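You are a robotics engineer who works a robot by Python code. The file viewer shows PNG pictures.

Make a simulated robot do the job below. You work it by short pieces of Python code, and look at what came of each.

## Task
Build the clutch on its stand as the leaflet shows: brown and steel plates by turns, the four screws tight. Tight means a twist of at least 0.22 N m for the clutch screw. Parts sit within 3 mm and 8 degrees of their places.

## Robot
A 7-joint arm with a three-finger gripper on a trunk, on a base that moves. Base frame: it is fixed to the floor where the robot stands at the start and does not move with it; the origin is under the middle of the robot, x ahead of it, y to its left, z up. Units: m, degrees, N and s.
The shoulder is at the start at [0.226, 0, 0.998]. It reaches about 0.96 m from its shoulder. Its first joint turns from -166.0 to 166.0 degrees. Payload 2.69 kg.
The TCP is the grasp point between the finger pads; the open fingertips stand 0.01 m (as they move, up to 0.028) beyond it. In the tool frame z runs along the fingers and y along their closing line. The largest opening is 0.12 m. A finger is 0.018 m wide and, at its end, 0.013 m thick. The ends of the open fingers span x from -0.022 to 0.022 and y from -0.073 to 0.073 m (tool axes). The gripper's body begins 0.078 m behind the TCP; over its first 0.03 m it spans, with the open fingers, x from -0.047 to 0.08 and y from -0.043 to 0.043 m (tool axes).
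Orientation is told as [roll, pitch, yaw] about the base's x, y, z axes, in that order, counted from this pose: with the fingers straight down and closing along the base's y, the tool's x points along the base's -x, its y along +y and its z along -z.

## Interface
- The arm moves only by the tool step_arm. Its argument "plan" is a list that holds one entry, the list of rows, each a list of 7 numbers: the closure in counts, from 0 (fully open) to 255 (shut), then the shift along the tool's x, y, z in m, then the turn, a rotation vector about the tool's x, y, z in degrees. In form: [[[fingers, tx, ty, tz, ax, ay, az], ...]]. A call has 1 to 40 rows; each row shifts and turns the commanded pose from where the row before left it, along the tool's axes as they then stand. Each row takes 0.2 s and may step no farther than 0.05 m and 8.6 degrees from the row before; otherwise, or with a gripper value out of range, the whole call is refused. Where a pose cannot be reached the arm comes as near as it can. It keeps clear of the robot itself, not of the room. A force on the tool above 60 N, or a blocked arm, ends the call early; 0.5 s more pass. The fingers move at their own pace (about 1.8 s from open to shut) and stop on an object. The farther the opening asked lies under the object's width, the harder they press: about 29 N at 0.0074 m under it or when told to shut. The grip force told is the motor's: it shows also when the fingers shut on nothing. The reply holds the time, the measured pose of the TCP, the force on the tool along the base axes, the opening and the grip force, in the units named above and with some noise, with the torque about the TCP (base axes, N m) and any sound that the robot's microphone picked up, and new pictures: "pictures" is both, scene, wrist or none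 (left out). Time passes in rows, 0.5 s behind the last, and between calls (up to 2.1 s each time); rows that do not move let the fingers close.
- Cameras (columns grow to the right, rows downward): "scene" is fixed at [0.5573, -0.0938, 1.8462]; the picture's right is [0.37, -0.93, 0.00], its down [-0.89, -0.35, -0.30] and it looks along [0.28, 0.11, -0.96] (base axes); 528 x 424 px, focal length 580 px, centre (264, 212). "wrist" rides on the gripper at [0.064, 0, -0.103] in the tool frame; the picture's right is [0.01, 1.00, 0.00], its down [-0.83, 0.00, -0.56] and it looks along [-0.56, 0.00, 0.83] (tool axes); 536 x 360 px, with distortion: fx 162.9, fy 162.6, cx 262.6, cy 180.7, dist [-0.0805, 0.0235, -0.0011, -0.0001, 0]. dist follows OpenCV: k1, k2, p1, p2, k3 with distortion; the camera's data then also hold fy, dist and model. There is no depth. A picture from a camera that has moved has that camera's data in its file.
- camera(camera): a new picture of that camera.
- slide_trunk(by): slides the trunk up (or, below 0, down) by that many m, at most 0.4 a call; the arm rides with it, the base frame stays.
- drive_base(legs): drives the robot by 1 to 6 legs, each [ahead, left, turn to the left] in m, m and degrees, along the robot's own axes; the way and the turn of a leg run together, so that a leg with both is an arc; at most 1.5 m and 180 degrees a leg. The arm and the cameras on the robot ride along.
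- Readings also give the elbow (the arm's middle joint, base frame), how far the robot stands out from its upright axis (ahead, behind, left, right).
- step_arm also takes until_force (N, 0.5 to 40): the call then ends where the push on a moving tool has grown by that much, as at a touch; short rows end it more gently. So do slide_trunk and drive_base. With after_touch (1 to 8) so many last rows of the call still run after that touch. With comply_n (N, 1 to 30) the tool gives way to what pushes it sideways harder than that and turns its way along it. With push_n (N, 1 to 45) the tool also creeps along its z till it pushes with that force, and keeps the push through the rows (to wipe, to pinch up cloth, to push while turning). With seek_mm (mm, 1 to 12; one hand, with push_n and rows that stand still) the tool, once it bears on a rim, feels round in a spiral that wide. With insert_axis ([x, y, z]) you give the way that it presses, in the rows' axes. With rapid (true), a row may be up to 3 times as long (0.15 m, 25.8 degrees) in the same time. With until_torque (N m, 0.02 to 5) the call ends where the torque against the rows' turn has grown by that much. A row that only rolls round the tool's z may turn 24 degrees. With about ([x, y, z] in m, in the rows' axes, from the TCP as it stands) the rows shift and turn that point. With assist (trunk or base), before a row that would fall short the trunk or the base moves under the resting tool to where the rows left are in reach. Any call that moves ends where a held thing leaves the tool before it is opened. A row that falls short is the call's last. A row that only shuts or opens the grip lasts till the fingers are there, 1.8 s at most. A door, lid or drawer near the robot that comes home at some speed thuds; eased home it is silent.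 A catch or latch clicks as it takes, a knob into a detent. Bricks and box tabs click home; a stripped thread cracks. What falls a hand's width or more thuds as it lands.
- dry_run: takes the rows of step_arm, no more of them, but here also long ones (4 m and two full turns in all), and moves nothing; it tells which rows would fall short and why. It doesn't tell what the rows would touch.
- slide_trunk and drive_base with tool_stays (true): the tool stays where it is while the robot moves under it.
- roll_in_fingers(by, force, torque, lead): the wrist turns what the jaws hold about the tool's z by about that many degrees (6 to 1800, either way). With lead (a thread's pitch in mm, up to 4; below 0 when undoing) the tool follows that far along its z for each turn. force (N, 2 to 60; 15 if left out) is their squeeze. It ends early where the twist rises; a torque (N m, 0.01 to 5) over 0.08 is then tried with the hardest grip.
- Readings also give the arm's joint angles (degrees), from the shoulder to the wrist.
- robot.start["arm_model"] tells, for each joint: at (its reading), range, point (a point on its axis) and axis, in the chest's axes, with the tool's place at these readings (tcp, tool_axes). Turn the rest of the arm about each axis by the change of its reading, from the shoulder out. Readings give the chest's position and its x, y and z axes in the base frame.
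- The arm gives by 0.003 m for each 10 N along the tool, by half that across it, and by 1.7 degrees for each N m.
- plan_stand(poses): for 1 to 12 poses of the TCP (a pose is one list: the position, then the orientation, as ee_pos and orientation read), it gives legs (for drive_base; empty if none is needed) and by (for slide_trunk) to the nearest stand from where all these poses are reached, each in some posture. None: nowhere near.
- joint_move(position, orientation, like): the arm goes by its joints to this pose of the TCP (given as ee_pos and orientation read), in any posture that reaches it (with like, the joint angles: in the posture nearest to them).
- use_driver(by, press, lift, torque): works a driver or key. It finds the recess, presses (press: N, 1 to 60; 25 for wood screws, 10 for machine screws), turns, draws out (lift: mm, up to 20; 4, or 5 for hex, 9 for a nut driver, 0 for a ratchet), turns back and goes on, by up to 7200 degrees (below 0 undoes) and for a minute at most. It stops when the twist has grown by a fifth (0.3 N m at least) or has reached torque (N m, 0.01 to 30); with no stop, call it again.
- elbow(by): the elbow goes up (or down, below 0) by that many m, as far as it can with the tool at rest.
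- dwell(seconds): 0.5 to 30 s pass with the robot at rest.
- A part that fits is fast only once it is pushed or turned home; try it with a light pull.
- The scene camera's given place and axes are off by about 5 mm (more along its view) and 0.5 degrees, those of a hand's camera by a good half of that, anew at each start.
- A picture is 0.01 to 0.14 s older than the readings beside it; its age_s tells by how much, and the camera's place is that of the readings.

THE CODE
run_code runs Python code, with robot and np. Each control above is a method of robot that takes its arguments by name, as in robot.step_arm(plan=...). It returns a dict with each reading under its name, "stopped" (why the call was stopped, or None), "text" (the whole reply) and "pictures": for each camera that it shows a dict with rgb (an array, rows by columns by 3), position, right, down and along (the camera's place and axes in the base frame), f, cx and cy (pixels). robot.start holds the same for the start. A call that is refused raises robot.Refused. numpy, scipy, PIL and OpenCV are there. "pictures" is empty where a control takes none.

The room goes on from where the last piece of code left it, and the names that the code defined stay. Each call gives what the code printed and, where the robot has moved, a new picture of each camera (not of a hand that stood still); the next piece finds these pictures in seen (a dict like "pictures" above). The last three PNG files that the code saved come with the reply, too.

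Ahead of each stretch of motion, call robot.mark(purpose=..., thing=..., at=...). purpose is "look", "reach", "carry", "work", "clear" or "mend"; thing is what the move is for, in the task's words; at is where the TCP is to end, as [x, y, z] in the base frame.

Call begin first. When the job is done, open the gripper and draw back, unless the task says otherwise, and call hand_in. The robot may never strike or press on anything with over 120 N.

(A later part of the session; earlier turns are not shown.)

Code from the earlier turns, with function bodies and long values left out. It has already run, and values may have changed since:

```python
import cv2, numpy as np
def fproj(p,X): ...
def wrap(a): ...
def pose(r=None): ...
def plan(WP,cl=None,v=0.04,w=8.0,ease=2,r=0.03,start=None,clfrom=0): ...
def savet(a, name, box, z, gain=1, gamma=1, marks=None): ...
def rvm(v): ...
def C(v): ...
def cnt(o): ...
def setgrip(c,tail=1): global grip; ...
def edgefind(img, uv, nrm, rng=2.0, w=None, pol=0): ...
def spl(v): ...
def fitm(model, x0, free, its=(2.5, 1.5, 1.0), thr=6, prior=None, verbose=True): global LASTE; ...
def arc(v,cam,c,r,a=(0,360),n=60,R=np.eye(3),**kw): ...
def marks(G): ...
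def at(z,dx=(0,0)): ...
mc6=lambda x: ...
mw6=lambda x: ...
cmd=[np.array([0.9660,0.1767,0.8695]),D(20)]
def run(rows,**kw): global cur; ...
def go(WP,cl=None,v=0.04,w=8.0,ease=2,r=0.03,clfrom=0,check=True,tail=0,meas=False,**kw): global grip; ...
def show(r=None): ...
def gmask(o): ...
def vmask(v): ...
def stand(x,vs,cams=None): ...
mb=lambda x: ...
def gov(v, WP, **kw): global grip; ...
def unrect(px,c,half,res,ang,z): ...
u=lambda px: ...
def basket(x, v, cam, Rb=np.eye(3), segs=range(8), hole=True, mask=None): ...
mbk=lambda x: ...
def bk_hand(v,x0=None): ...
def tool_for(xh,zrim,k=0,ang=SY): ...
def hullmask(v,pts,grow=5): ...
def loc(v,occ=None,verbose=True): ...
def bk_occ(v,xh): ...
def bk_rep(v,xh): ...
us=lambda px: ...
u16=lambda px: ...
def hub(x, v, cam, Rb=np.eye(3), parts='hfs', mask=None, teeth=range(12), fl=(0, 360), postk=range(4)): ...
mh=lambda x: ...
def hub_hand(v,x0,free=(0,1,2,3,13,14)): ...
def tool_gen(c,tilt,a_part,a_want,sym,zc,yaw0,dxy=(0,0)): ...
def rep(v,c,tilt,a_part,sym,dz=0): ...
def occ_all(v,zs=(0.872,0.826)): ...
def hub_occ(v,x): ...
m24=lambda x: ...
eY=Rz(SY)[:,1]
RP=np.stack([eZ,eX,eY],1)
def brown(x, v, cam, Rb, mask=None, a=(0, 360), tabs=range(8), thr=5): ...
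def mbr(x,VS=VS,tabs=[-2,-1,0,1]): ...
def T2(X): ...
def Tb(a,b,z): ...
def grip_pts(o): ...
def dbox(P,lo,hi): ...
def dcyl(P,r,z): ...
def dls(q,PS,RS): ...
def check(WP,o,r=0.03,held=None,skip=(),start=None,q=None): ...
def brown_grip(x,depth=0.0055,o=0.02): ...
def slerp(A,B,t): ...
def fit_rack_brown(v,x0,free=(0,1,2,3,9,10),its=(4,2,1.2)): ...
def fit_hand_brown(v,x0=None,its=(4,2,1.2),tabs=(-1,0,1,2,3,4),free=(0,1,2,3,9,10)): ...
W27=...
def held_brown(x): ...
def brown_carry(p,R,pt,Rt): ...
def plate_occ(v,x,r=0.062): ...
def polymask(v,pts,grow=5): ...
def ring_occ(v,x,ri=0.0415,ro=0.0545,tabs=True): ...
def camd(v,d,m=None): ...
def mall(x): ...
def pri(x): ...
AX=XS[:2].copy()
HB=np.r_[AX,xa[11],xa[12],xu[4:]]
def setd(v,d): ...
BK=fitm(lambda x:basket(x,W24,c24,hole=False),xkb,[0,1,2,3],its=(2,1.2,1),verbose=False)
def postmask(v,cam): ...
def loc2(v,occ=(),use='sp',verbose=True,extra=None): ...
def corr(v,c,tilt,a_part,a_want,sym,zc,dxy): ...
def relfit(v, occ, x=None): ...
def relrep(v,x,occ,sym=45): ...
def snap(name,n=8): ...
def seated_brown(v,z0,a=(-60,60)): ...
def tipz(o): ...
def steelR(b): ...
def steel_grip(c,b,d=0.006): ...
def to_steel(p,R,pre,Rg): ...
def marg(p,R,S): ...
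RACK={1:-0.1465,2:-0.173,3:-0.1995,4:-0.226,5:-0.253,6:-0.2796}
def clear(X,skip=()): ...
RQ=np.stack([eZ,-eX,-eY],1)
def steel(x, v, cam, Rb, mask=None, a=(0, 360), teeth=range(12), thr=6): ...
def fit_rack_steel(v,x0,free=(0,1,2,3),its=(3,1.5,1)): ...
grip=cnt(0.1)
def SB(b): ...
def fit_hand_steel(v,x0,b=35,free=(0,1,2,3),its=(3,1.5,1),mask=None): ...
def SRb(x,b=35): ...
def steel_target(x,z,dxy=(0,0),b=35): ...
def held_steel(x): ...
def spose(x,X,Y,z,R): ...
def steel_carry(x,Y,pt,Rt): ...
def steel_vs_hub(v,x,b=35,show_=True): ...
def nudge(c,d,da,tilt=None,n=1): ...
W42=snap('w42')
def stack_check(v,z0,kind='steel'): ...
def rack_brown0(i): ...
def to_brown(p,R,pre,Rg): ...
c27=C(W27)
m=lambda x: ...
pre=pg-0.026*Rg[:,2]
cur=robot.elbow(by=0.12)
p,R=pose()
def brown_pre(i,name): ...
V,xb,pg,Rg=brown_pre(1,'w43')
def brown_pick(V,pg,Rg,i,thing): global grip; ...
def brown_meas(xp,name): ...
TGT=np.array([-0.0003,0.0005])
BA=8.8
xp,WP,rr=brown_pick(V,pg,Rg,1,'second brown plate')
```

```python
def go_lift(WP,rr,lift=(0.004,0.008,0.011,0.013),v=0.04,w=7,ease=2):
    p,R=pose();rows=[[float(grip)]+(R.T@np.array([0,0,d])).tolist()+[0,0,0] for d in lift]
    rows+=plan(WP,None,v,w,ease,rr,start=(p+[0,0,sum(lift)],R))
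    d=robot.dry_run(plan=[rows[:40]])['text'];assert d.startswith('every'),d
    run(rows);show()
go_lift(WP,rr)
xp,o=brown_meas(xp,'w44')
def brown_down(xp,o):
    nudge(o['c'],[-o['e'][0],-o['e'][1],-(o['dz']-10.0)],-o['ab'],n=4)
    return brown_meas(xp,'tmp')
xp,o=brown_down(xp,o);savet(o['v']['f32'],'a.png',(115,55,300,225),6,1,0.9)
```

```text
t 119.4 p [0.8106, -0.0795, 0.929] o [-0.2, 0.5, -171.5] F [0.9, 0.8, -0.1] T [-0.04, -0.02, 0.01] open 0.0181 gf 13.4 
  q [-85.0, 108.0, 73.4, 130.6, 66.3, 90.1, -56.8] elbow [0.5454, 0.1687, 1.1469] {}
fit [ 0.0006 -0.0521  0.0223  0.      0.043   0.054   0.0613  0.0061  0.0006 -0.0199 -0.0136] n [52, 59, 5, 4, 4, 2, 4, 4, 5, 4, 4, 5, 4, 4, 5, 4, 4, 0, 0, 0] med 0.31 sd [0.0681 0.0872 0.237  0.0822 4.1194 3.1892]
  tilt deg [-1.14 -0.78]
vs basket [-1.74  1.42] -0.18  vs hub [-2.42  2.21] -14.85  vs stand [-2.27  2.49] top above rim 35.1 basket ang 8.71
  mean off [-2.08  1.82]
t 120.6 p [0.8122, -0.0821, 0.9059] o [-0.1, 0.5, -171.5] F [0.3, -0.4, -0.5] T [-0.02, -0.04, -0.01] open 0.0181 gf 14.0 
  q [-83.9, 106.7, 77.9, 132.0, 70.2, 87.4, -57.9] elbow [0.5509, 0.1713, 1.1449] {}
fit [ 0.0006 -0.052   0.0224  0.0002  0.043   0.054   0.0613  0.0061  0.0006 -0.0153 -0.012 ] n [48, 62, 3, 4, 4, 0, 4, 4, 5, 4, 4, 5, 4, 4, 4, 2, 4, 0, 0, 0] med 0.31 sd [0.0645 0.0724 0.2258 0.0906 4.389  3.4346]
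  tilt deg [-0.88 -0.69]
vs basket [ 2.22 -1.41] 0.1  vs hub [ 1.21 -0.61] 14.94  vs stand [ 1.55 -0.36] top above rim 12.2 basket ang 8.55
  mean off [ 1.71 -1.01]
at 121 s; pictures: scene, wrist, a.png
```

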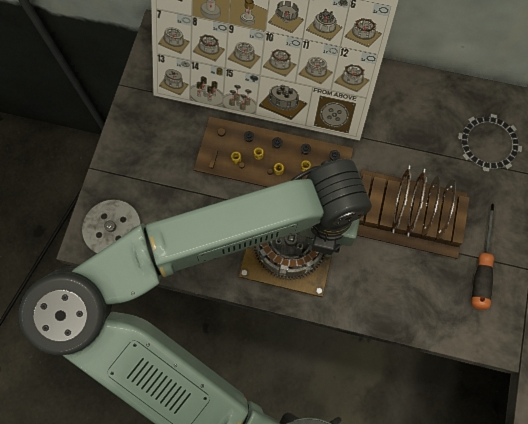

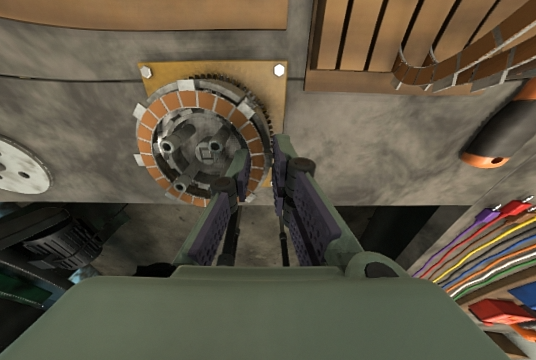

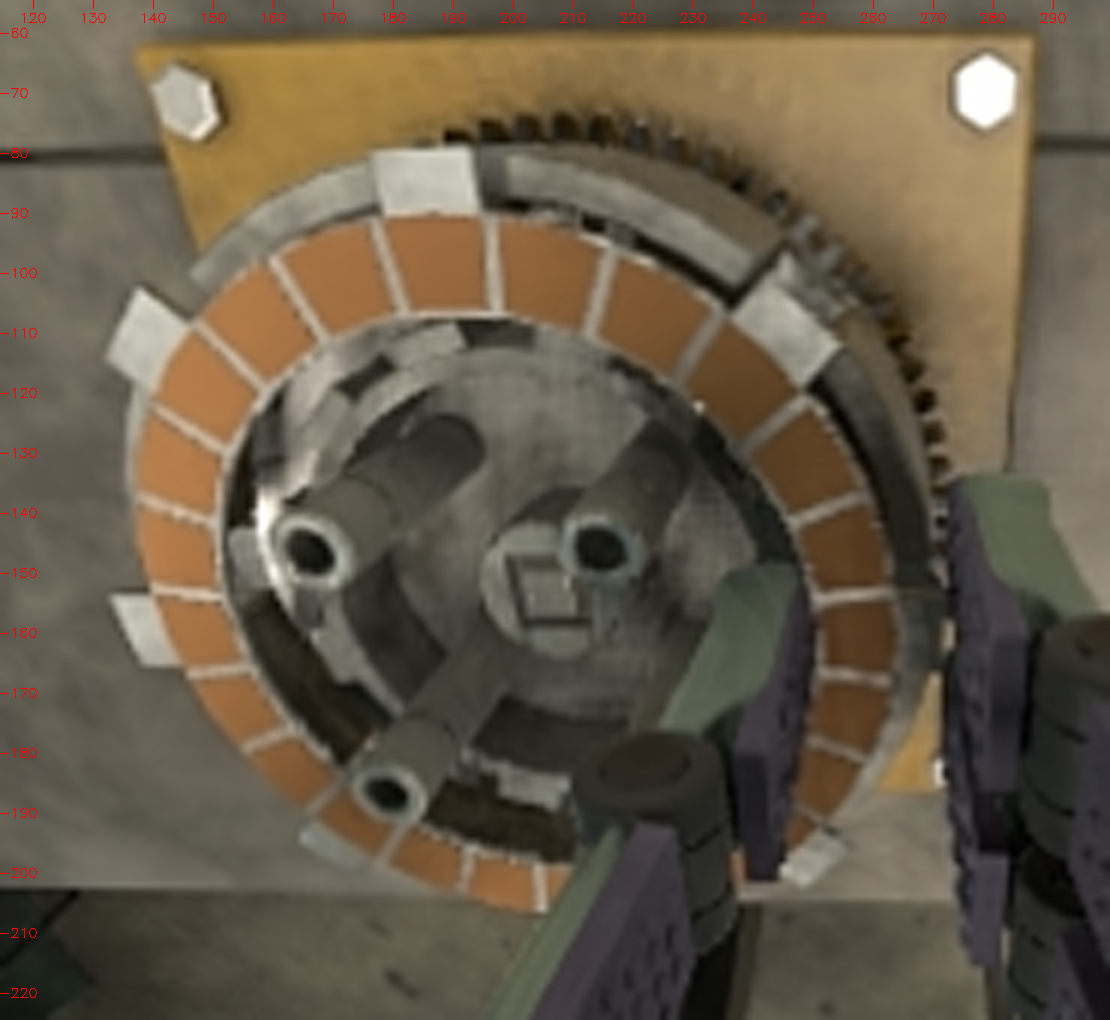

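```python
def brown_final(xp,o,thing,tries=3):
    for k in range(tries):
        tz=o['dz']+xp[2]*1e3-27.9
        ok=np.linalg.norm(o['db'])<1.2 and np.linalg.norm(o['dh'])<1.1 and abs(o['ab'])<0.5 and tz<3.5
        if ok: break
        d=np.r_[-o['e'],1.3-tz]
        if np.linalg.norm(d)<1.15: d[2]=np.sqrt(1.15**2-d[0]**2-d[1]**2)*(1 if tz<1.5 else -1)
        nudge(o['c'],d,-o['ab'],n=2 if abs(d[2])>3 else 1);xp,o=brown_meas(xp,'tmp')
    tz=o['dz']+xp[2]*1e3-27.9
    ok=np.linalg.norm(o['db'])<1.2 and np.linalg.norm(o['dh'])<1.1 and abs(o['ab'])<0.5 and tz<3.5
    if ok:
        robot.mark(purpose='clear',thing=thing,at=[0.812,-0.081,0.94]);setgrip(cnt(0.026))
    return xp,o,ok
xp,o,ok=brown_final(xp,o,'second brown plate');print(ok)
W45=snap('w45');savet(W45['f32'],'a.png',(115,55,300,225),6,1,0.9)
if ok: loc2(W45,(),'spd');seated_brown(W45,0.8553,(-70,70))
```

```text
t 121.3 p [0.8105, -0.0806, 0.9003] o [-0.2, 0.5, -171.5] F [-0.8, 0.0, -0.4] T [-0.02, -0.02, -0.03] open 0.0181 gf 13.9 
  q [-84.4, 106.3, 78.5, 132.6, 70.9, 87.0, -57.9] elbow [0.5464, 0.1717, 1.1391] {}
fit [ 0.0006 -0.052   0.0223  0.0002  0.043   0.054   0.0613  0.0061  0.0006 -0.0166 -0.0082] n [49, 62, 3, 4, 4, 0, 3, 4, 4, 3, 4, 5, 4, 4, 5, 3, 4, 0, 0, 0] med 0.3 sd [0.0639 0.0734 0.2065 0.0789 3.9125 3.4607]
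  tilt deg [-0.95 -0.47]
vs basket [-0.41 -0.09] -0.08  vs hub [-1.27  0.74] -14.87  vs stand [-0.8   0.94] top above rim 7.1 basket ang 8.76
  mean off [-0.84  0.33]
t 121.9 p [0.8135, -0.08, 0.8994] o [-0.1, 0.5, -171.5] F [0.0, -0.3, -1.1] T [0.0, -0.04, 0.0] open 0.0181 gf 13.4 
  q [-84.1, 106.3, 78.6, 132.3, 70.9, 87.0, -57.8] elbow [0.5498, 0.1703, 1.1421] {}
fit [ 0.0006 -0.052   0.0223  0.0001  0.043   0.054   0.0613  0.0061  0.0006 -0.0177 -0.0106] n [47, 64, 3, 4, 4, 0, 3, 4, 5, 4, 4, 5, 4, 4, 5, 2, 4, 0, 0, 0] med 0.28 sd [0.0594 0.0702 0.2035 0.0812 3.843  3.2314]
  tilt deg [-1.02 -0.61]
vs basket [1.35 0.13] -0.13  vs hub [0.31 1.  ] -14.59  vs stand [0.85 1.07] top above rim 6.7 basket ang 8.77
  mean off [0.83 0.56]
t 122.4 p [0.8098, -0.0812, 0.9028] o [-0.1, 0.5, -171.5] F [0.5, 0.5, -0.4] T [0.0, -0.01, 0.04] open 0.0181 gf 14.1 
  q [-84.2, 106.4, 78.4, 132.4, 70.8, 87.1, -57.9] elbow [0.5491, 0.1714, 1.1432] {}
fit [ 0.0006 -0.052   0.0223  0.0002  0.043   0.054   0.0613  0.0061  0.0006 -0.0173 -0.0092] n [49, 62, 3, 4, 4, 0, 3, 4, 5, 4, 4, 5, 4, 4, 5, 2, 4, 0, 0, 0] med 0.28 sd [0.062  0.0727 0.2052 0.0815 3.892  3.3939]
  tilt deg [-0.99 -0.53]
vs basket [ 0.42 -0.42] 0.07  vs hub [-0.43  0.46] -14.58  vs stand [0.01 0.68] top above rim 7.8 basket ang 8.58
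  mean off [-0.    0.02]
t 123.0 p [0.8098, -0.0811, 0.9027] o [-0.1, 0.5, -171.0] F [-0.5, -0.1, 0.4] T [-0.02, 0.02, 0.0] open 0.0257 gf 0.0 
  q [-84.3, 106.5, 78.4, 132.4, 70.7, 87.0, -58.4] elbow [0.5491, 0.1714, 1.1432] {'mean force': [-0.07, 0.25, -0.41]}
True
loc d mm [ 0.96 -0.07 -1.52] deg [ 0.01 -0.47 -0.02] n 198
fit [ 0.8055 -0.0305  0.8558  0.      0.043   0.054   0.0613  0.0061  0.0006  0.      0.    ] n [71, 61] med 0.27 sd [0.0625 0.1711 0.432 ]
at 123 s; pictures: scene, wrist, a.png
```

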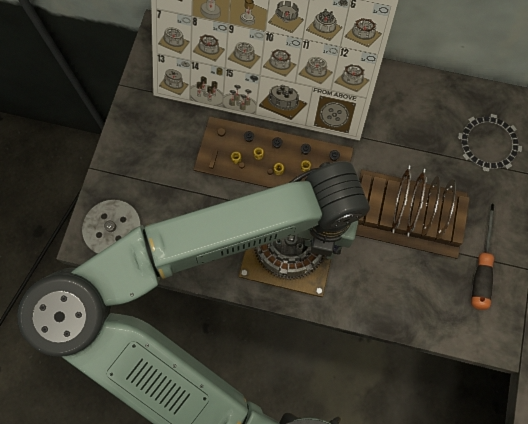

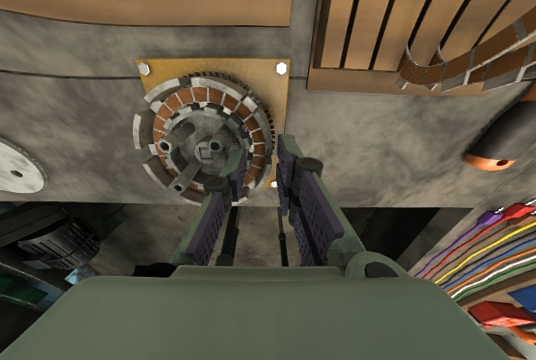

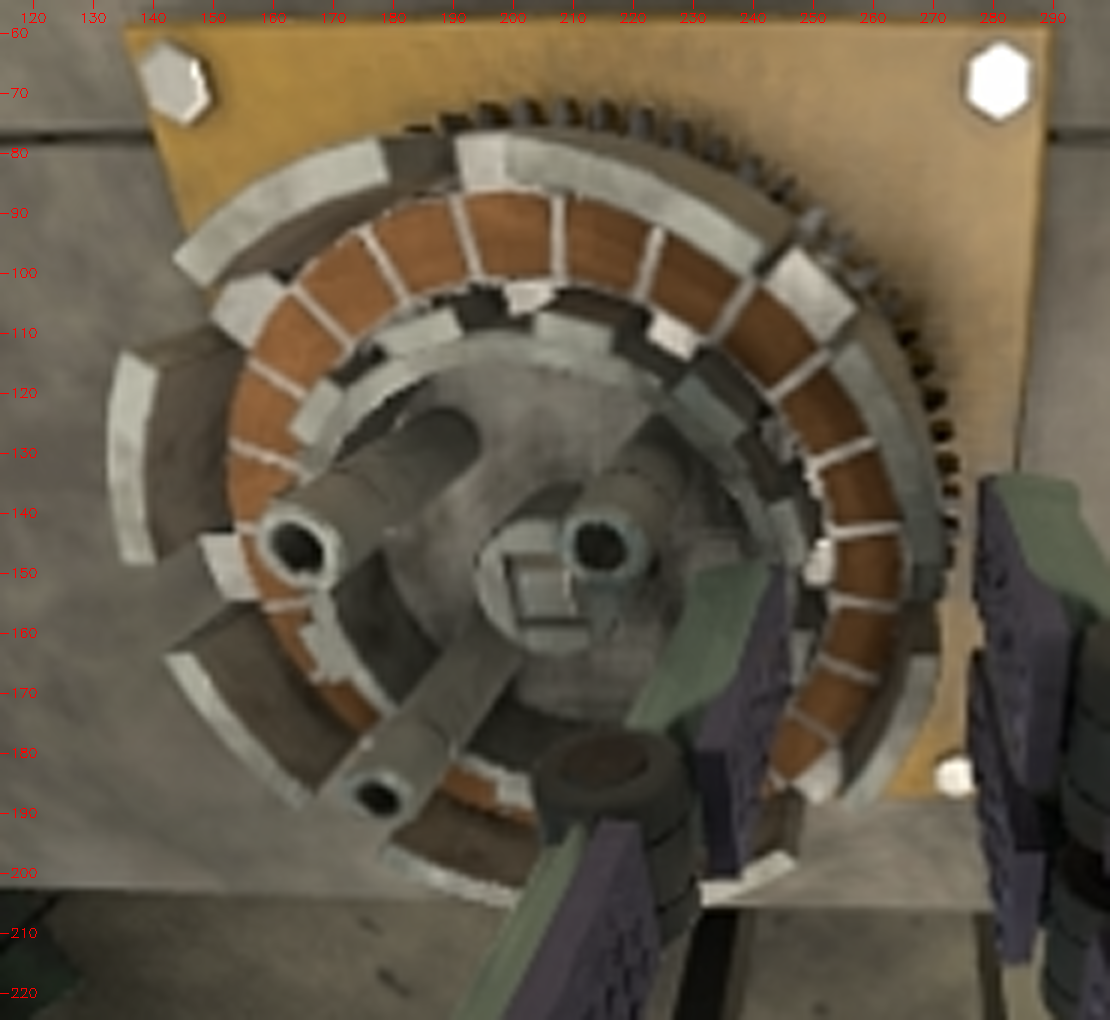

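```python
def steel_reach(i,thing,name):
    Y=RACK[i]-0.001;cS=Tb(0.1152,Y,0.8612);pg,Rg=steel_grip(cS,35);pre=pg-0.028*Rg[:,2];p,R=pose()
    WP=[(p+[0,0,0.045],R),(Tb(0.03,-0.10,0.975),slerp(R,steelR(90),0.45)),(Tb(0.10,Y+0.03,0.97),steelR(76)),(Tb(0.114,Y-0.025,0.925),steelR(52)),(pre,Rg)]
    rr=[0.012,0.04,0.04,0.03];check(WP,0.12,r=rr,skip=('posts','basket'))
    robot.mark(purpose='reach',thing=thing,at=pg.tolist())
    go(WP,cl=0,r=rr,clfrom=0.2,meas=True)
    v=snap(name);best=None
    for a0 in np.arange(0,30,5.):
        x0=np.r_[cS-0.001*eY,a0/1000,0.042,0.054,0.0383,0.0038,0,0,0]
        c=C(v);xo=fitm(lambda x:steel(x,v,c,RQ,a=(-115,115),teeth=[]),x0,[0,1,2],its=(4,2,1),verbose=False) if best is None else xo
        x0[:3]=xo[:3]
        # score the tooth angle by the edge strength found close to the model
        th=[k for k in range(12) if abs(wrap(a0+30*k+7))<100];sc_=0
        for g in steel(x0,v,c,RQ,a=(-115,115),teeth=th)[1:]:
            uv=fproj(c,g['P']);n=fproj(c,g['P']+1e-4*g['N'])-uv;n/=np.linalg.norm(n,axis=1)[:,None];sc_+=np.minimum(edgefind(spl(v),uv,n,1.5)[1],25).sum()
        if best is None or sc_/len(th)>best[0]: best=(sc_/len(th),x0.copy())
    x,m=fit_rack_steel(v,best[1]);print(T2(x[:3]))
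    savet(v['f32'],'a.png',(190,110,335,220),8,1.2,0.8,marks(m(x)));return v,x
V,xt=steel_reach(5,'second steel plate','w46')
```

```text
{('hand', 'pl5'): (17, 0.97), ('hand', 'block'): (23, 0.97)}
q end [  1. 115. 127.  79.  71. 115.  18.] min margin 0 elbow z min 1.111
t 127.5 p [0.9601, -0.295, 0.8812] o [0.0, -55.1, 98.2] F [0.5, -0.1, -0.3] T [-0.02, -0.02, 0.03] open 0.1199 gf 0.1 
  q [1.4, 114.4, 126.9, 79.3, 71.4, 115.2, 17.8] elbow [0.8191, -0.2035, 1.1617] {}
  err mm [-0.4  0.1 -1.5] cmd-meas [ 0.4 -0.5 -0.5]
fit [ 0.9568 -0.2648  0.8615  0.0207  0.042   0.054   0.0383  0.0038  0.      0.      0.    ] n [88, 2, 3, 3, 4, 3, 3, 3, 4, 3, 3, 3, 4, 3, 3, 3, 4, 3, 3, 3, 4, 3, 3, 3, 4, 2, 3, 3, 4] med 0.17 sd [0.0487 0.1477 0.0525 0.1034]
[[ 0.1161 -0.2542  0.8615]]
at 127 s; pictures: scene, wrist, a.png
```

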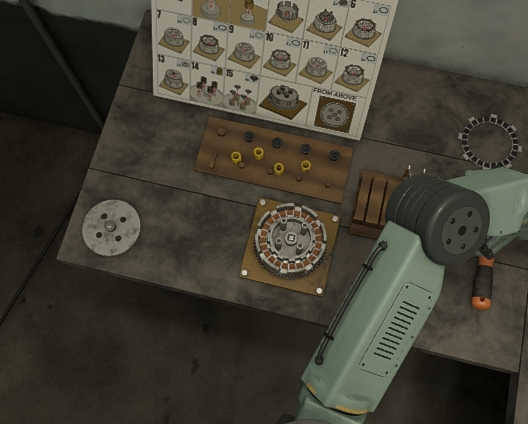

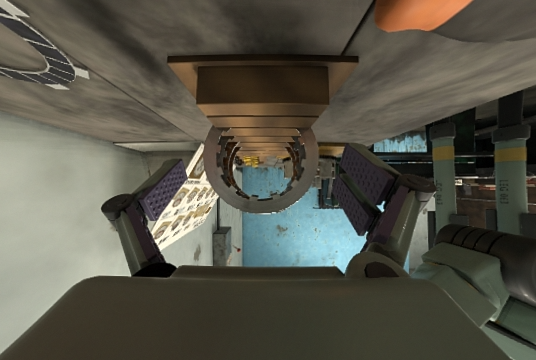

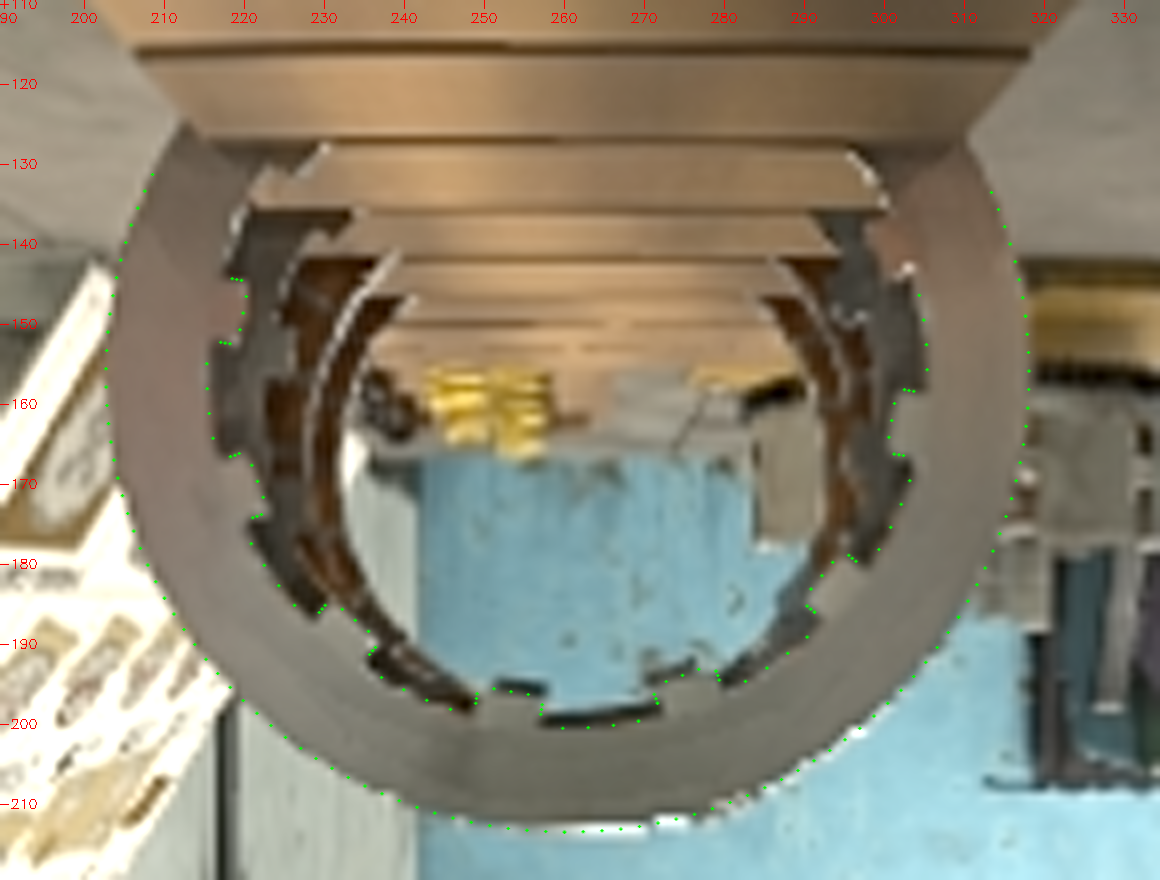

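```python
def steel_pick(V,xt,i,thing):
    global grip
    pg,Rg=steel_grip(xt[:3]+0.001*eY,35,0.006)
    gov(V,[(pg-0.014*Rg[:,2],Rg),(pg,Rg)],vel=0.009,ease=1,r=0.004)
    v=snap('tmp',6);xt,m=fit_rack_steel(v,xt);p,R=v['ee'];dd=R.T@(steel_grip(xt[:3]+0.001*eY,35,0.006)[0]-p);print('still to go',dd*1e3)
    assert np.abs(dd).max()<0.004
    run(([[cnt(0.116)]+dd.tolist()+[0,0,0]] if np.linalg.norm(dd)>0.001 else [])+[[cnt(0.1),0,0,0,0,0,0]]);grip=cnt(0.1);show()
    assert cur['gripper_force']>5 and 0.106<cur['opening']<0.111
    v=snap('tmp',6);mask=np.ones((360,536),bool);mask[262:]=False;mask[140:,:197]=False;mask[135:,326:]=False;mask[:142]=False
    xq,m=fit_hand_steel(v,np.r_[-0.0005,0,0.0093,xt[3]+0.0005,xt[4:9],0.002,0.012],mask=mask)
    assert abs(xq[0])<0.002 and 0.007<xq[2]<0.0115
    Y=RACK.pop(i);pt,Rt=steel_target(xq,0.906);robot.mark(purpose='carry',thing=thing,at=[pt[0],pt[1],0.898])
    p,R=pose();WP=steel_carry(xq,Y,pt,Rt);rr=[0.02,0.04,0.03,0.01];check(WP,0.108,r=rr,held=held_steel(xq),start=(p+[0,0,0.036],R))
    go_lift(WP,rr,v=0.035,w=6.5)
    return xq
def steel_meas(xq,name='tmp'):
    v=snap(name);xq,m=fit_hand_steel(v,xq,free=(0,1,2,3,9,10),its=(2,1.2,1));o=steel_vs_hub(v,xq);o['v']=v;return xq,o
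xq=steel_pick(V,xt,5,'second steel plate')
xq,o=steel_meas(xq,'w47')
nudge(o['c'],[-o['dh'][0],-o['dh'][1],-(o['tz']-4.0)],-o['ah'],tilt=o['n'],n=3)
xq,o=steel_meas(xq);savet(o['v']['f32'],'a.png',(190,100,335,240),7,1,1,marks(o['G']))
```

```text
t 128.9 p [0.9591, -0.2712, 0.8689] o [0.0, -55.1, 98.3] F [-0.5, -0.3, 0.2] T [0.0, 0.0, 0.04] open 0.1199 gf 0.2 
  q [-1.8, 114.6, 127.3, 83.1, 72.4, 113.0, 17.0] elbow [0.8205, -0.1854, 1.1652] {}
fit [ 0.9577 -0.2654  0.8622  0.0207  0.042   0.054   0.0383  0.0038  0.      0.      0.    ] n [84, 3, 3, 3, 4, 3, 3, 3, 4, 3, 3, 3, 4, 3, 3, 3, 4, 3, 3, 3, 4, 3, 3, 3, 4, 3, 3, 3, 4] med 0.2 sd [0.0465 0.1225 0.0517 0.0864]
still to go [ 1.484   0.5462 -0.0033]
t 130.1 p [0.9583, -0.2719, 0.8662] o [0.0, -55.1, 98.2] F [0.8, -0.2, -0.3] T [-0.02, -0.03, -0.01] open 0.1085 gf 27.8 
  q [-1.6, 114.5, 127.2, 83.0, 72.4, 113.1, 16.8] elbow [0.8169, -0.1889, 1.1614] {}
fit [0.0003 0.     0.0096 0.0204 0.042  0.054  0.0383 0.0038 0.     0.002  0.012 ] n [39, 3, 3, 3, 4, 3, 3, 3, 4, 3, 3, 3, 4, 3, 3, 3, 0, 0, 0, 0, 0, 0, 0, 0, 0, 0, 0, 0, 0, 0, 0, 0, 3, 3, 3, 3, 4, 3, 3, 3, 4, 3, 3, 3, 4, 3, 3, 3, 4] med 0.19 sd [0.1082 0.0568 0.1249 0.0731]
  tilt deg [0.11 0.69]
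{('hand', 'pl4'): (24, 0.0), ('held', 'block'): (12, 0.0), ('held', 'pl4'): (26, 0.35), ('held', 'pl3'): (21, 0.47), ('held', 'pl2'): (24, 0.5), ('hand', 'posts'): (22, 0.97), ('hand', 'basket'): (17, 0.97), ('held', 'posts'): (12, 0.97)}
q end [-105.   87.   77.  124.   58.   81.   52.] min margin 0 elbow z min 0.99
t 134.9 p [0.8022, -0.0256, 0.9098] o [0.1, 34.3, 108.4] F [-0.2, 0.9, 0.1] T [0.01, -0.02, 0.03] open 0.1085 gf 28.3 
  q [-102.5, 77.3, 71.6, 125.2, 64.0, 89.2, 46.1] elbow [0.4372, 0.1854, 0.9702] {}
fit [ 0.0008 -0.      0.0093  0.0203  0.042   0.054   0.0383  0.0038  0.      0.0087  0.0005] n [74, 3, 3, 1, 4, 3, 3, 3, 4, 3, 3, 3, 4, 3, 0, 3, 4, 3, 3, 3, 4, 3, 3, 3, 4, 3, 3, 3, 4, 3, 3, 3, 4, 3, 3, 3, 4, 3, 3, 3, 4, 3, 3, 3, 4, 3, 3, 2, 4] med 0.17 sd [0.0708 0.0694 0.0722 0.076  4.225  3.4313]
  tilt deg [0.5  0.03]
vs hub [-0.88 -1.82] ang 0.46 top above rim 31.9 fingertip above rim 14.3 axis [ 0.0133 -0.0079  0.9999] hub [804.95 -29.38 895.47  53.22  41.06  37.52]
t 136.2 p [0.8026, -0.0221, 0.9028] o [-0.6, 35.2, 107.6] F [0.3, 1.4, -0.2] T [-0.04, 0.0, 0.05] open 0.1085 gf 28.1 
  q [-103.1, 75.9, 72.5, 124.8, 64.9, 89.0, 48.0] elbow [0.4312, 0.1835, 0.9589] {}
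fit [ 0.0008 -0.      0.0092  0.0204  0.042   0.054   0.0383  0.0038  0.      0.0085  0.0021] n [77, 3, 3, 3, 4, 3, 3, 3, 4, 3, 3, 3, 4, 3, 3, 3, 4, 3, 3, 3, 4, 3, 3, 3, 4, 3, 3, 3, 4, 3, 3, 3, 4, 3, 3, 3, 4, 3, 3, 3, 4, 3, 3, 3, 4, 3, 3, 3, 4] med 0.17 sd [0.0706 0.0625 0.0788 0.0739 3.9098 3.5226]
  tilt deg [0.49 0.12]
vs hub [0.33 1.03] ang 0.02 top above rim 23.8 fingertip above rim 5.3 axis [-0.0018  0.0053  1.    ] hub [804.17 -28.81 896.71  53.33  41.    37.34]
at 136 s; pictures: scene, wrist, a.png
```

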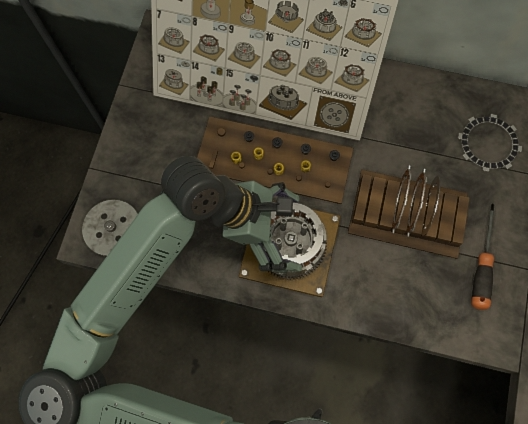

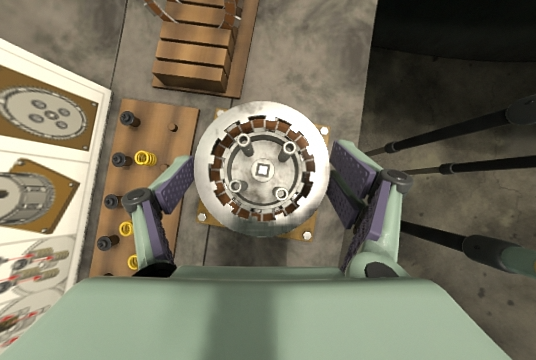

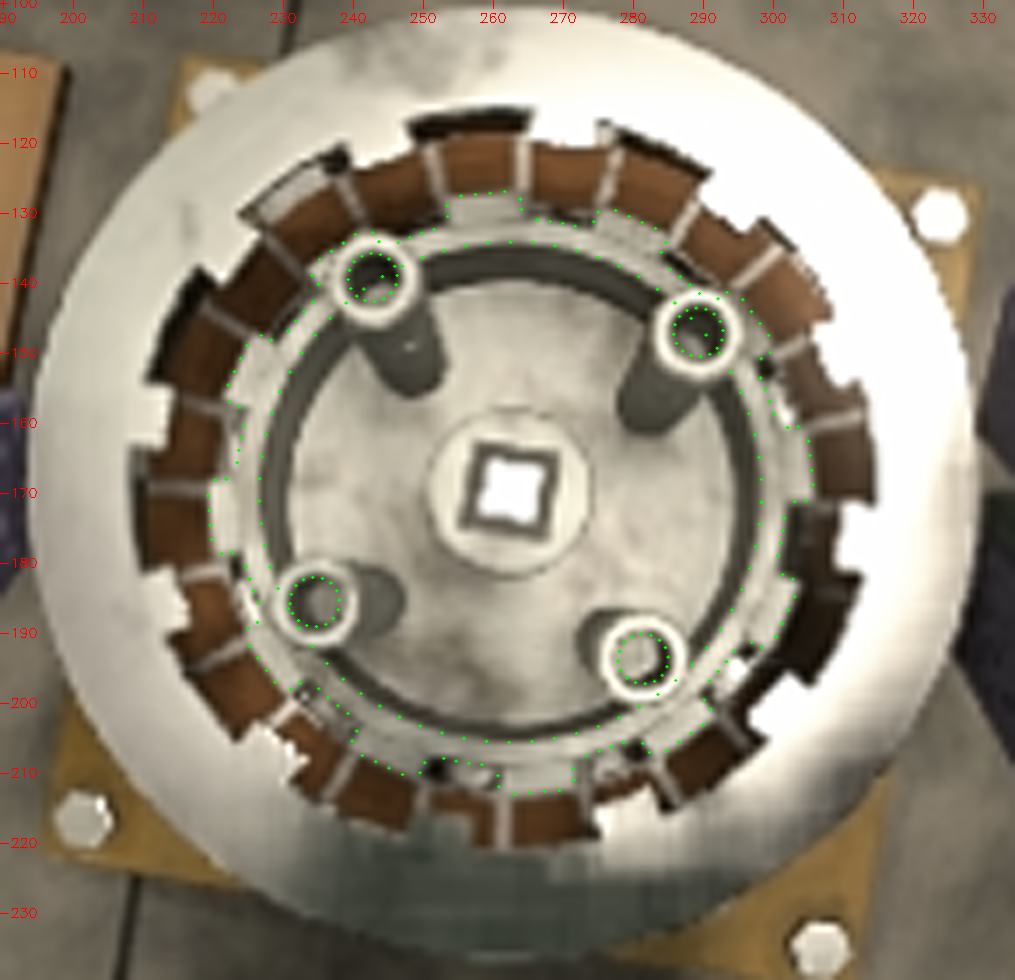

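```python
def steel_final(xq,o,thing,tries=4):
    good=lambda o:np.linalg.norm(o['dh'])<0.6 and abs(o['ah'])<0.45 and o['tz']<3.5
    for k in range(tries):
        if good(o): break
        d=np.r_[-o['dh']*0.9,1.2-o['tz']]
        if np.linalg.norm(d)<1.15: d[2]=np.sqrt(1.15**2-d[0]**2-d[1]**2)*(1 if o['tz']<1.3 else -1)
        nudge(o['c'],d,-o['ah']*0.8,n=2 if abs(d[2])>3 else 1);xq,o=steel_meas(xq)
    if good(o):
        robot.mark(purpose='clear',thing=thing,at=[0.805,-0.015,0.95]);setgrip(cnt(0.115))
    return xq,o,good(o)
xq,o,ok=steel_final(xq,o,'second steel plate');print(ok)
W48=snap('w48');savet(W48['f32'],'a.png',(190,100,335,240),7,1,1)
if ok: y=stack_check(W48,0.8578)
```

```text
t 136.9 p [0.8029, -0.0238, 0.898] o [-0.6, 35.2, 107.6] F [-0.6, 0.4, -1.3] T [-0.04, 0.0, 0.02] open 0.1085 gf 28.0 
  q [-103.3, 75.5, 73.1, 125.2, 65.5, 88.7, 48.1] elbow [0.4309, 0.1816, 0.9591] {}
fit [ 0.0009 -0.0001  0.0092  0.0204  0.042   0.054   0.0383  0.0038  0.      0.0124 -0.0008] n [77, 3, 3, 3, 4, 3, 3, 3, 4, 3, 3, 3, 4, 3, 3, 3, 4, 3, 3, 3, 4, 3, 3, 3, 4, 3, 3, 3, 4, 3, 3, 3, 4, 3, 3, 3, 4, 3, 3, 3, 4, 3, 3, 3, 4, 2, 3, 3, 4] med 0.16 sd [0.0679 0.0628 0.0743 0.0691 3.9582 3.3447]
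  tilt deg [ 0.71 -0.05]
vs hub [-0.23 -0.18] ang -0.0 top above rim 19.0 fingertip above rim 0.4 axis [0.0028 0.0037 1.    ] hub [805.11 -29.26 896.79  53.32  41.    37.33]
t 137.5 p [0.8029, -0.0238, 0.898] o [-0.6, 35.3, 107.6] F [-0.6, 0.1, 0.3] T [0.02, 0.01, -0.03] open 0.1147 gf 0.4 
  q [-103.3, 75.5, 73.1, 125.2, 65.5, 88.7, 48.1] elbow [0.4309, 0.1816, 0.9591] {'mean force': [-0.27, -0.03, -0.16]}
True
plate top z 0.8587 basket-hub mm [-0.65  0.77] basket angle 8.94 plate-hub [-0.61 -0.28]
at 138 s; pictures: scene, wrist, a.png
```

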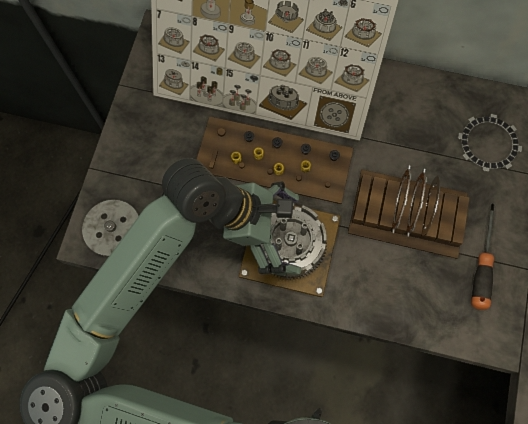

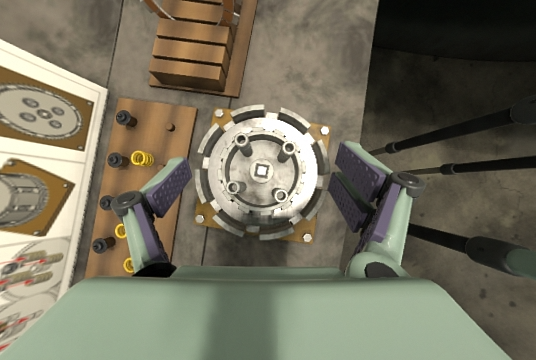

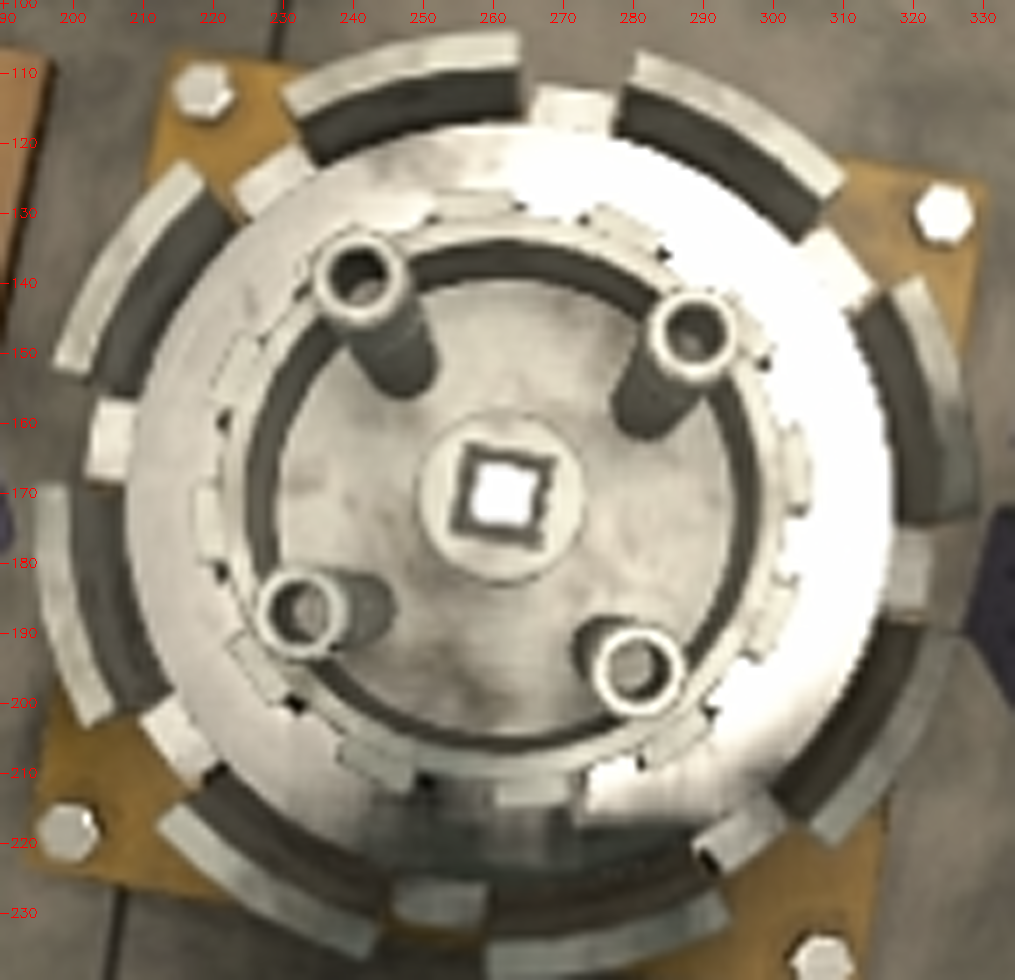

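```python
def brown_reach(i,thing,name):
    global cur
    pg,Rg=brown_grip(rack_brown0(i));pre=pg-0.026*Rg[:,2]
    robot.mark(purpose='reach',thing=thing,at=pg.tolist())
    cur=robot.elbow(by=0.12);show();cmd[0],cmd[1]=pose()
    p,R=pose();WP=to_brown(p,R,pre,Rg);check(WP+[(pg,Rg)],0.034,r=[0.02,0.035,0],skip=('posts',))
    go(WP,cl=cnt(0.034),r=[0.02,0.035],clfrom=0.2,meas=True)
    return brown_pre(i,name)
V,xb,pg,Rg=brown_reach(2,'third brown plate','w49')
xp,WP,rr=brown_pick(V,pg,Rg,2,'third brown plate')
go_lift(WP,rr)
xp,o=brown_meas(xp,'w50');savet(o['v']['f32'],'b.png',(115,55,300,225),5,1,0.9)
```

```text
t 138.8 p [0.803, -0.0237, 0.8983] o [-0.6, 35.2, 107.6] F [-0.2, -0.2, 0.4] T [0.0, 0.03, 0.01] open 0.1147 gf 0.1 
  q [-107.2, 94.8, 83.5, 125.1, 53.2, 72.0, 58.1] elbow [0.4056, 0.1822, 1.0696] {}
{('hand', 'basket'): (2, 0.0), ('hand', 'pl2'): (7, 0.97), ('hand', 'board'): (26, 0.97), ('hand', 'pl3'): (20, 0.97)}
q end [-78.  87. 105.  98.  -2.  61.  -6.] min margin 23 elbow z min 0.971
t 142.8 p [0.9523, -0.1356, 0.9142] o [89.4, -22.4, -172.1] F [-0.7, 0.3, -0.3] T [-0.03, -0.01, 0.03] open 0.0341 gf 0.0 
  q [-79.1, 87.0, 105.0, 97.0, -1.5, 64.3, -6.6] elbow [0.5798, 0.1789, 1.0148] {}
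  err mm [-3.4 -2.2  0.2] cmd-meas [ 2.4  1.5 -0.2]
fit [ 0.9429 -0.1836  0.8643  0.0225  0.043   0.054   0.0613  0.0061  0.0006 -0.005   0.012 ] n [28, 45, 0, 0, 0, 5, 4, 4, 5, 4, 4, 5, 4, 3, 5, 4, 4] med 0.27 sd [0.0726 0.308  0.0941 0.1066]
to go [ 4.23   -0.2653 24.4191] [[ 0.1142 -0.1718  0.8643]]
t 144.7 p [0.9604, -0.1587, 0.9135] o [89.2, -22.5, -171.7] F [-0.1, 0.1, -0.3] T [0.03, 0.0, -0.03] open 0.0341 gf 0.0 
  q [-77.3, 86.3, 104.6, 98.4, -1.3, 60.4, -6.7] elbow [0.5918, 0.1727, 1.0065] {}
fit [ 0.9428 -0.1823  0.8647  0.0228  0.043   0.054   0.0613  0.0061  0.0006 -0.005   0.012 ] n [22, 45, 0, 0, 0, 5, 4, 4, 5, 4, 4, 5, 4, 4, 5, 4, 4] med 0.3 sd [0.0685 0.224  0.0929 0.0986]
still to go [-0.3566 -0.6972 -0.8157]
t 145.7 p [0.9609, -0.158, 0.9129] o [88.9, -22.8, -171.1] F [0.3, -0.1, 2.4] T [-0.07, 0.08, 0.01] open 0.0186 gf 16.3 
  q [-77.7, 86.5, 104.8, 98.8, -1.3, 60.0, -7.1] elbow [0.5865, 0.176, 1.0104] {}
fit [-0.0004 -0.0515  0.0225 -0.0005  0.043   0.054   0.0613  0.0061  0.0006  0.     -0.009 ] n [16, 24, 0, 2, 2, 5, 4, 3, 5, 4, 4, 0, 0, 0] med 0.25 sd [0.1286 0.1413 0.2057 0.1561]
  tilt deg [ 0.   -0.52]
{('hand', 'pl3'): (21, 0.0), ('held', 'bench'): (15, 0.0), ('held', 'block'): (0, 0.0), ('held', 'pl3'): (24, 0.03), ('held', 'posts'): (13, 0.97), ('hand', 'posts'): (7, 0.97)}
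q end [-88. 124.  82. 130.  59.  75. -50.] min margin 0 elbow z min 0.973
t 150.9 p [0.8133, -0.0793, 0.9295] o [0.3, 0.5, -170.9] F [-0.6, -0.1, -0.5] T [0.01, -0.01, -0.02] open 0.0186 gf 16.7 
  q [-84.4, 106.5, 74.8, 130.5, 67.9, 89.9, -57.5] elbow [0.5481, 0.1693, 1.1464] {}
fit [ 0.0006 -0.0521  0.0228 -0.0013  0.043   0.054   0.0613  0.0061  0.0006 -0.0143 -0.0199] n [47, 59, 5, 3, 4, 1, 4, 4, 5, 4, 4, 5, 4, 4, 5, 4, 4, 0, 0, 0] med 0.31 sd [0.068  0.0836 0.2432 0.0837 4.4238 3.3186]
  tilt deg [-0.82 -1.14]
vs basket [1.62 1.05] -1.04  vs hub [0.71 1.85] 14.39  vs stand [0.8  1.84] top above rim 35.5 basket ang 8.84
  mean off [1.17 1.45]
at 151 s; pictures: scene, wrist, a.png, b.png
```

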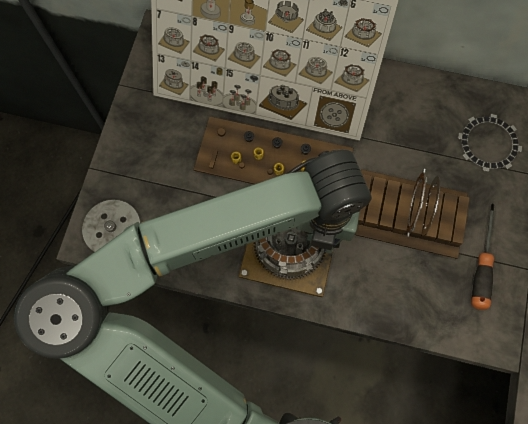

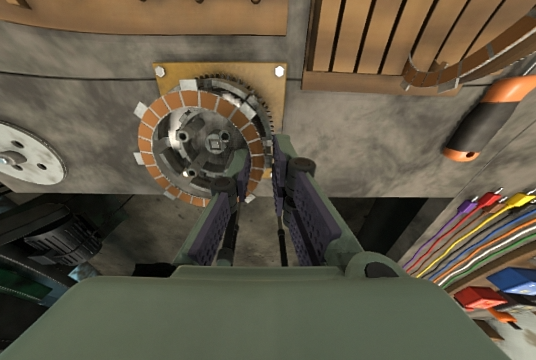

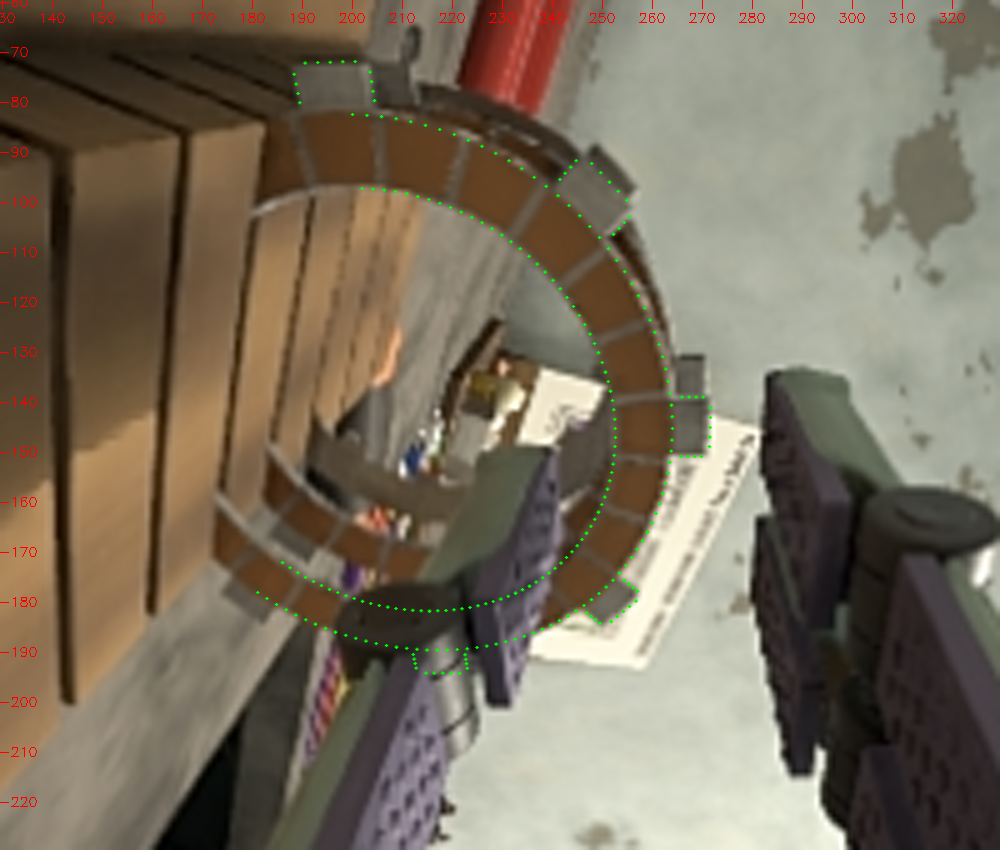

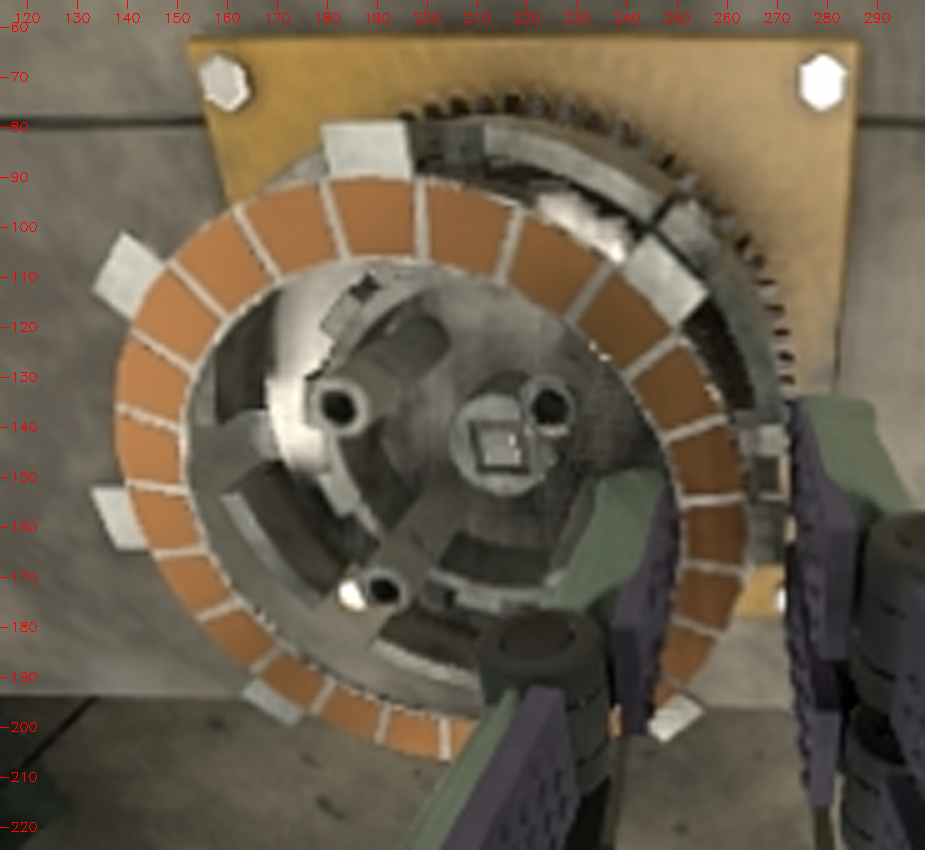

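```python
xp,o=brown_down(xp,o); xp,o,ok=brown_final(xp,o,'third brown plate')
print(ok)
W=snap('w51'); loc2(W,(),'spd'); seated_brown(W,0.8605,(-70,70))
```

```text
t 152.0 p [0.8131, -0.083, 0.904] o [0.3, 0.5, -169.7] F [0.1, -0.4, 0.0] T [-0.01, -0.01, 0.01] open 0.0186 gf 16.4 
  q [-83.7, 105.5, 78.5, 132.0, 71.1, 87.5, -59.7] elbow [0.5521, 0.1685, 1.1397] {}
fit [ 0.0006 -0.0519  0.023  -0.0011  0.043   0.054   0.0613  0.0061  0.0006 -0.0086 -0.0155] n [47, 63, 3, 4, 4, 1, 4, 4, 5, 4, 4, 5, 4, 4, 5, 1, 4, 0, 0, 0] med 0.34 sd [0.0665 0.0784 0.2038 0.0912 4.1057 3.5415]
  tilt deg [-0.49 -0.89]
vs basket [ 1.11 -2.53] 0.27  vs hub [ 0.22 -1.58] -14.38  vs stand [ 0.42 -1.66] top above rim 9.6 basket ang 8.9
  mean off [ 0.66 -2.06]
t 152.6 p [0.813, -0.0805, 0.901] o [0.3, 0.5, -169.8] F [0.3, -0.1, -0.7] T [-0.04, -0.01, 0.04] open 0.0186 gf 16.6 
  q [-84.1, 105.2, 79.0, 132.3, 71.6, 87.3, -59.4] elbow [0.5502, 0.1726, 1.1384] {}
fit [ 0.0007 -0.0519  0.0229 -0.0011  0.043   0.054   0.0613  0.0061  0.0006 -0.0091 -0.0151] n [46, 63, 2, 4, 4, 1, 2, 4, 5, 3, 4, 5, 4, 4, 5, 1, 4, 0, 0, 0] med 0.3 sd [0.0608 0.0711 0.1974 0.0738 3.9231 3.3396]
  tilt deg [-0.52 -0.87]
vs basket [-0.1  -0.17] 0.33  vs hub [-0.89  0.75] -14.11  vs stand [-0.79  0.72] top above rim 5.9 basket ang 8.79
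  mean off [-0.49  0.29]
t 153.1 p [0.8129, -0.08, 0.9019] o [0.3, 0.5, -170.3] F [-0.1, -0.5, -0.6] T [-0.02, 0.01, 0.04] open 0.0186 gf 16.0 
  q [-84.1, 105.1, 78.8, 132.3, 71.5, 87.4, -58.8] elbow [0.5502, 0.1726, 1.1384] {}
fit [ 0.0007 -0.0519  0.023  -0.0011  0.043   0.054   0.0613  0.0061  0.0006 -0.0097 -0.017 ] n [46, 64, 2, 3, 4, 0, 4, 4, 5, 4, 4, 5, 4, 4, 5, 1, 4, 0, 0, 0] med 0.32 sd [0.0694 0.075  0.2045 0.0839 4.19   3.6464]
  tilt deg [-0.55 -0.97]
vs basket [0.37 0.05] -0.32  vs hub [-0.48  0.89] -14.73  vs stand [-0.28  0.77] top above rim 6.6 basket ang 8.95
  mean off [-0.06  0.47]
t 153.7 p [0.8129, -0.08, 0.9019] o [0.3, 0.5, -170.3] F [0.1, 0.0, -0.9] T [0.02, 0.01, -0.01] open 0.0257 gf 0.0 
  q [-84.1, 105.1, 78.8, 132.3, 71.5, 87.4, -58.8] elbow [0.5502, 0.1726, 1.1384] {'mean force': [0.05, 0.01, -0.3]}
True
loc d mm [-1.08 -0.53 -0.78] deg [-0.05 -0.24 -0.19] n 202
fit [ 0.8058 -0.0303  0.8606  0.      0.043   0.054   0.0613  0.0061  0.0006  0.      0.    ] n [79, 66] med 0.31 sd [0.0569 0.1232 0.3273]
at 154 s; pictures: scene, wrist
```

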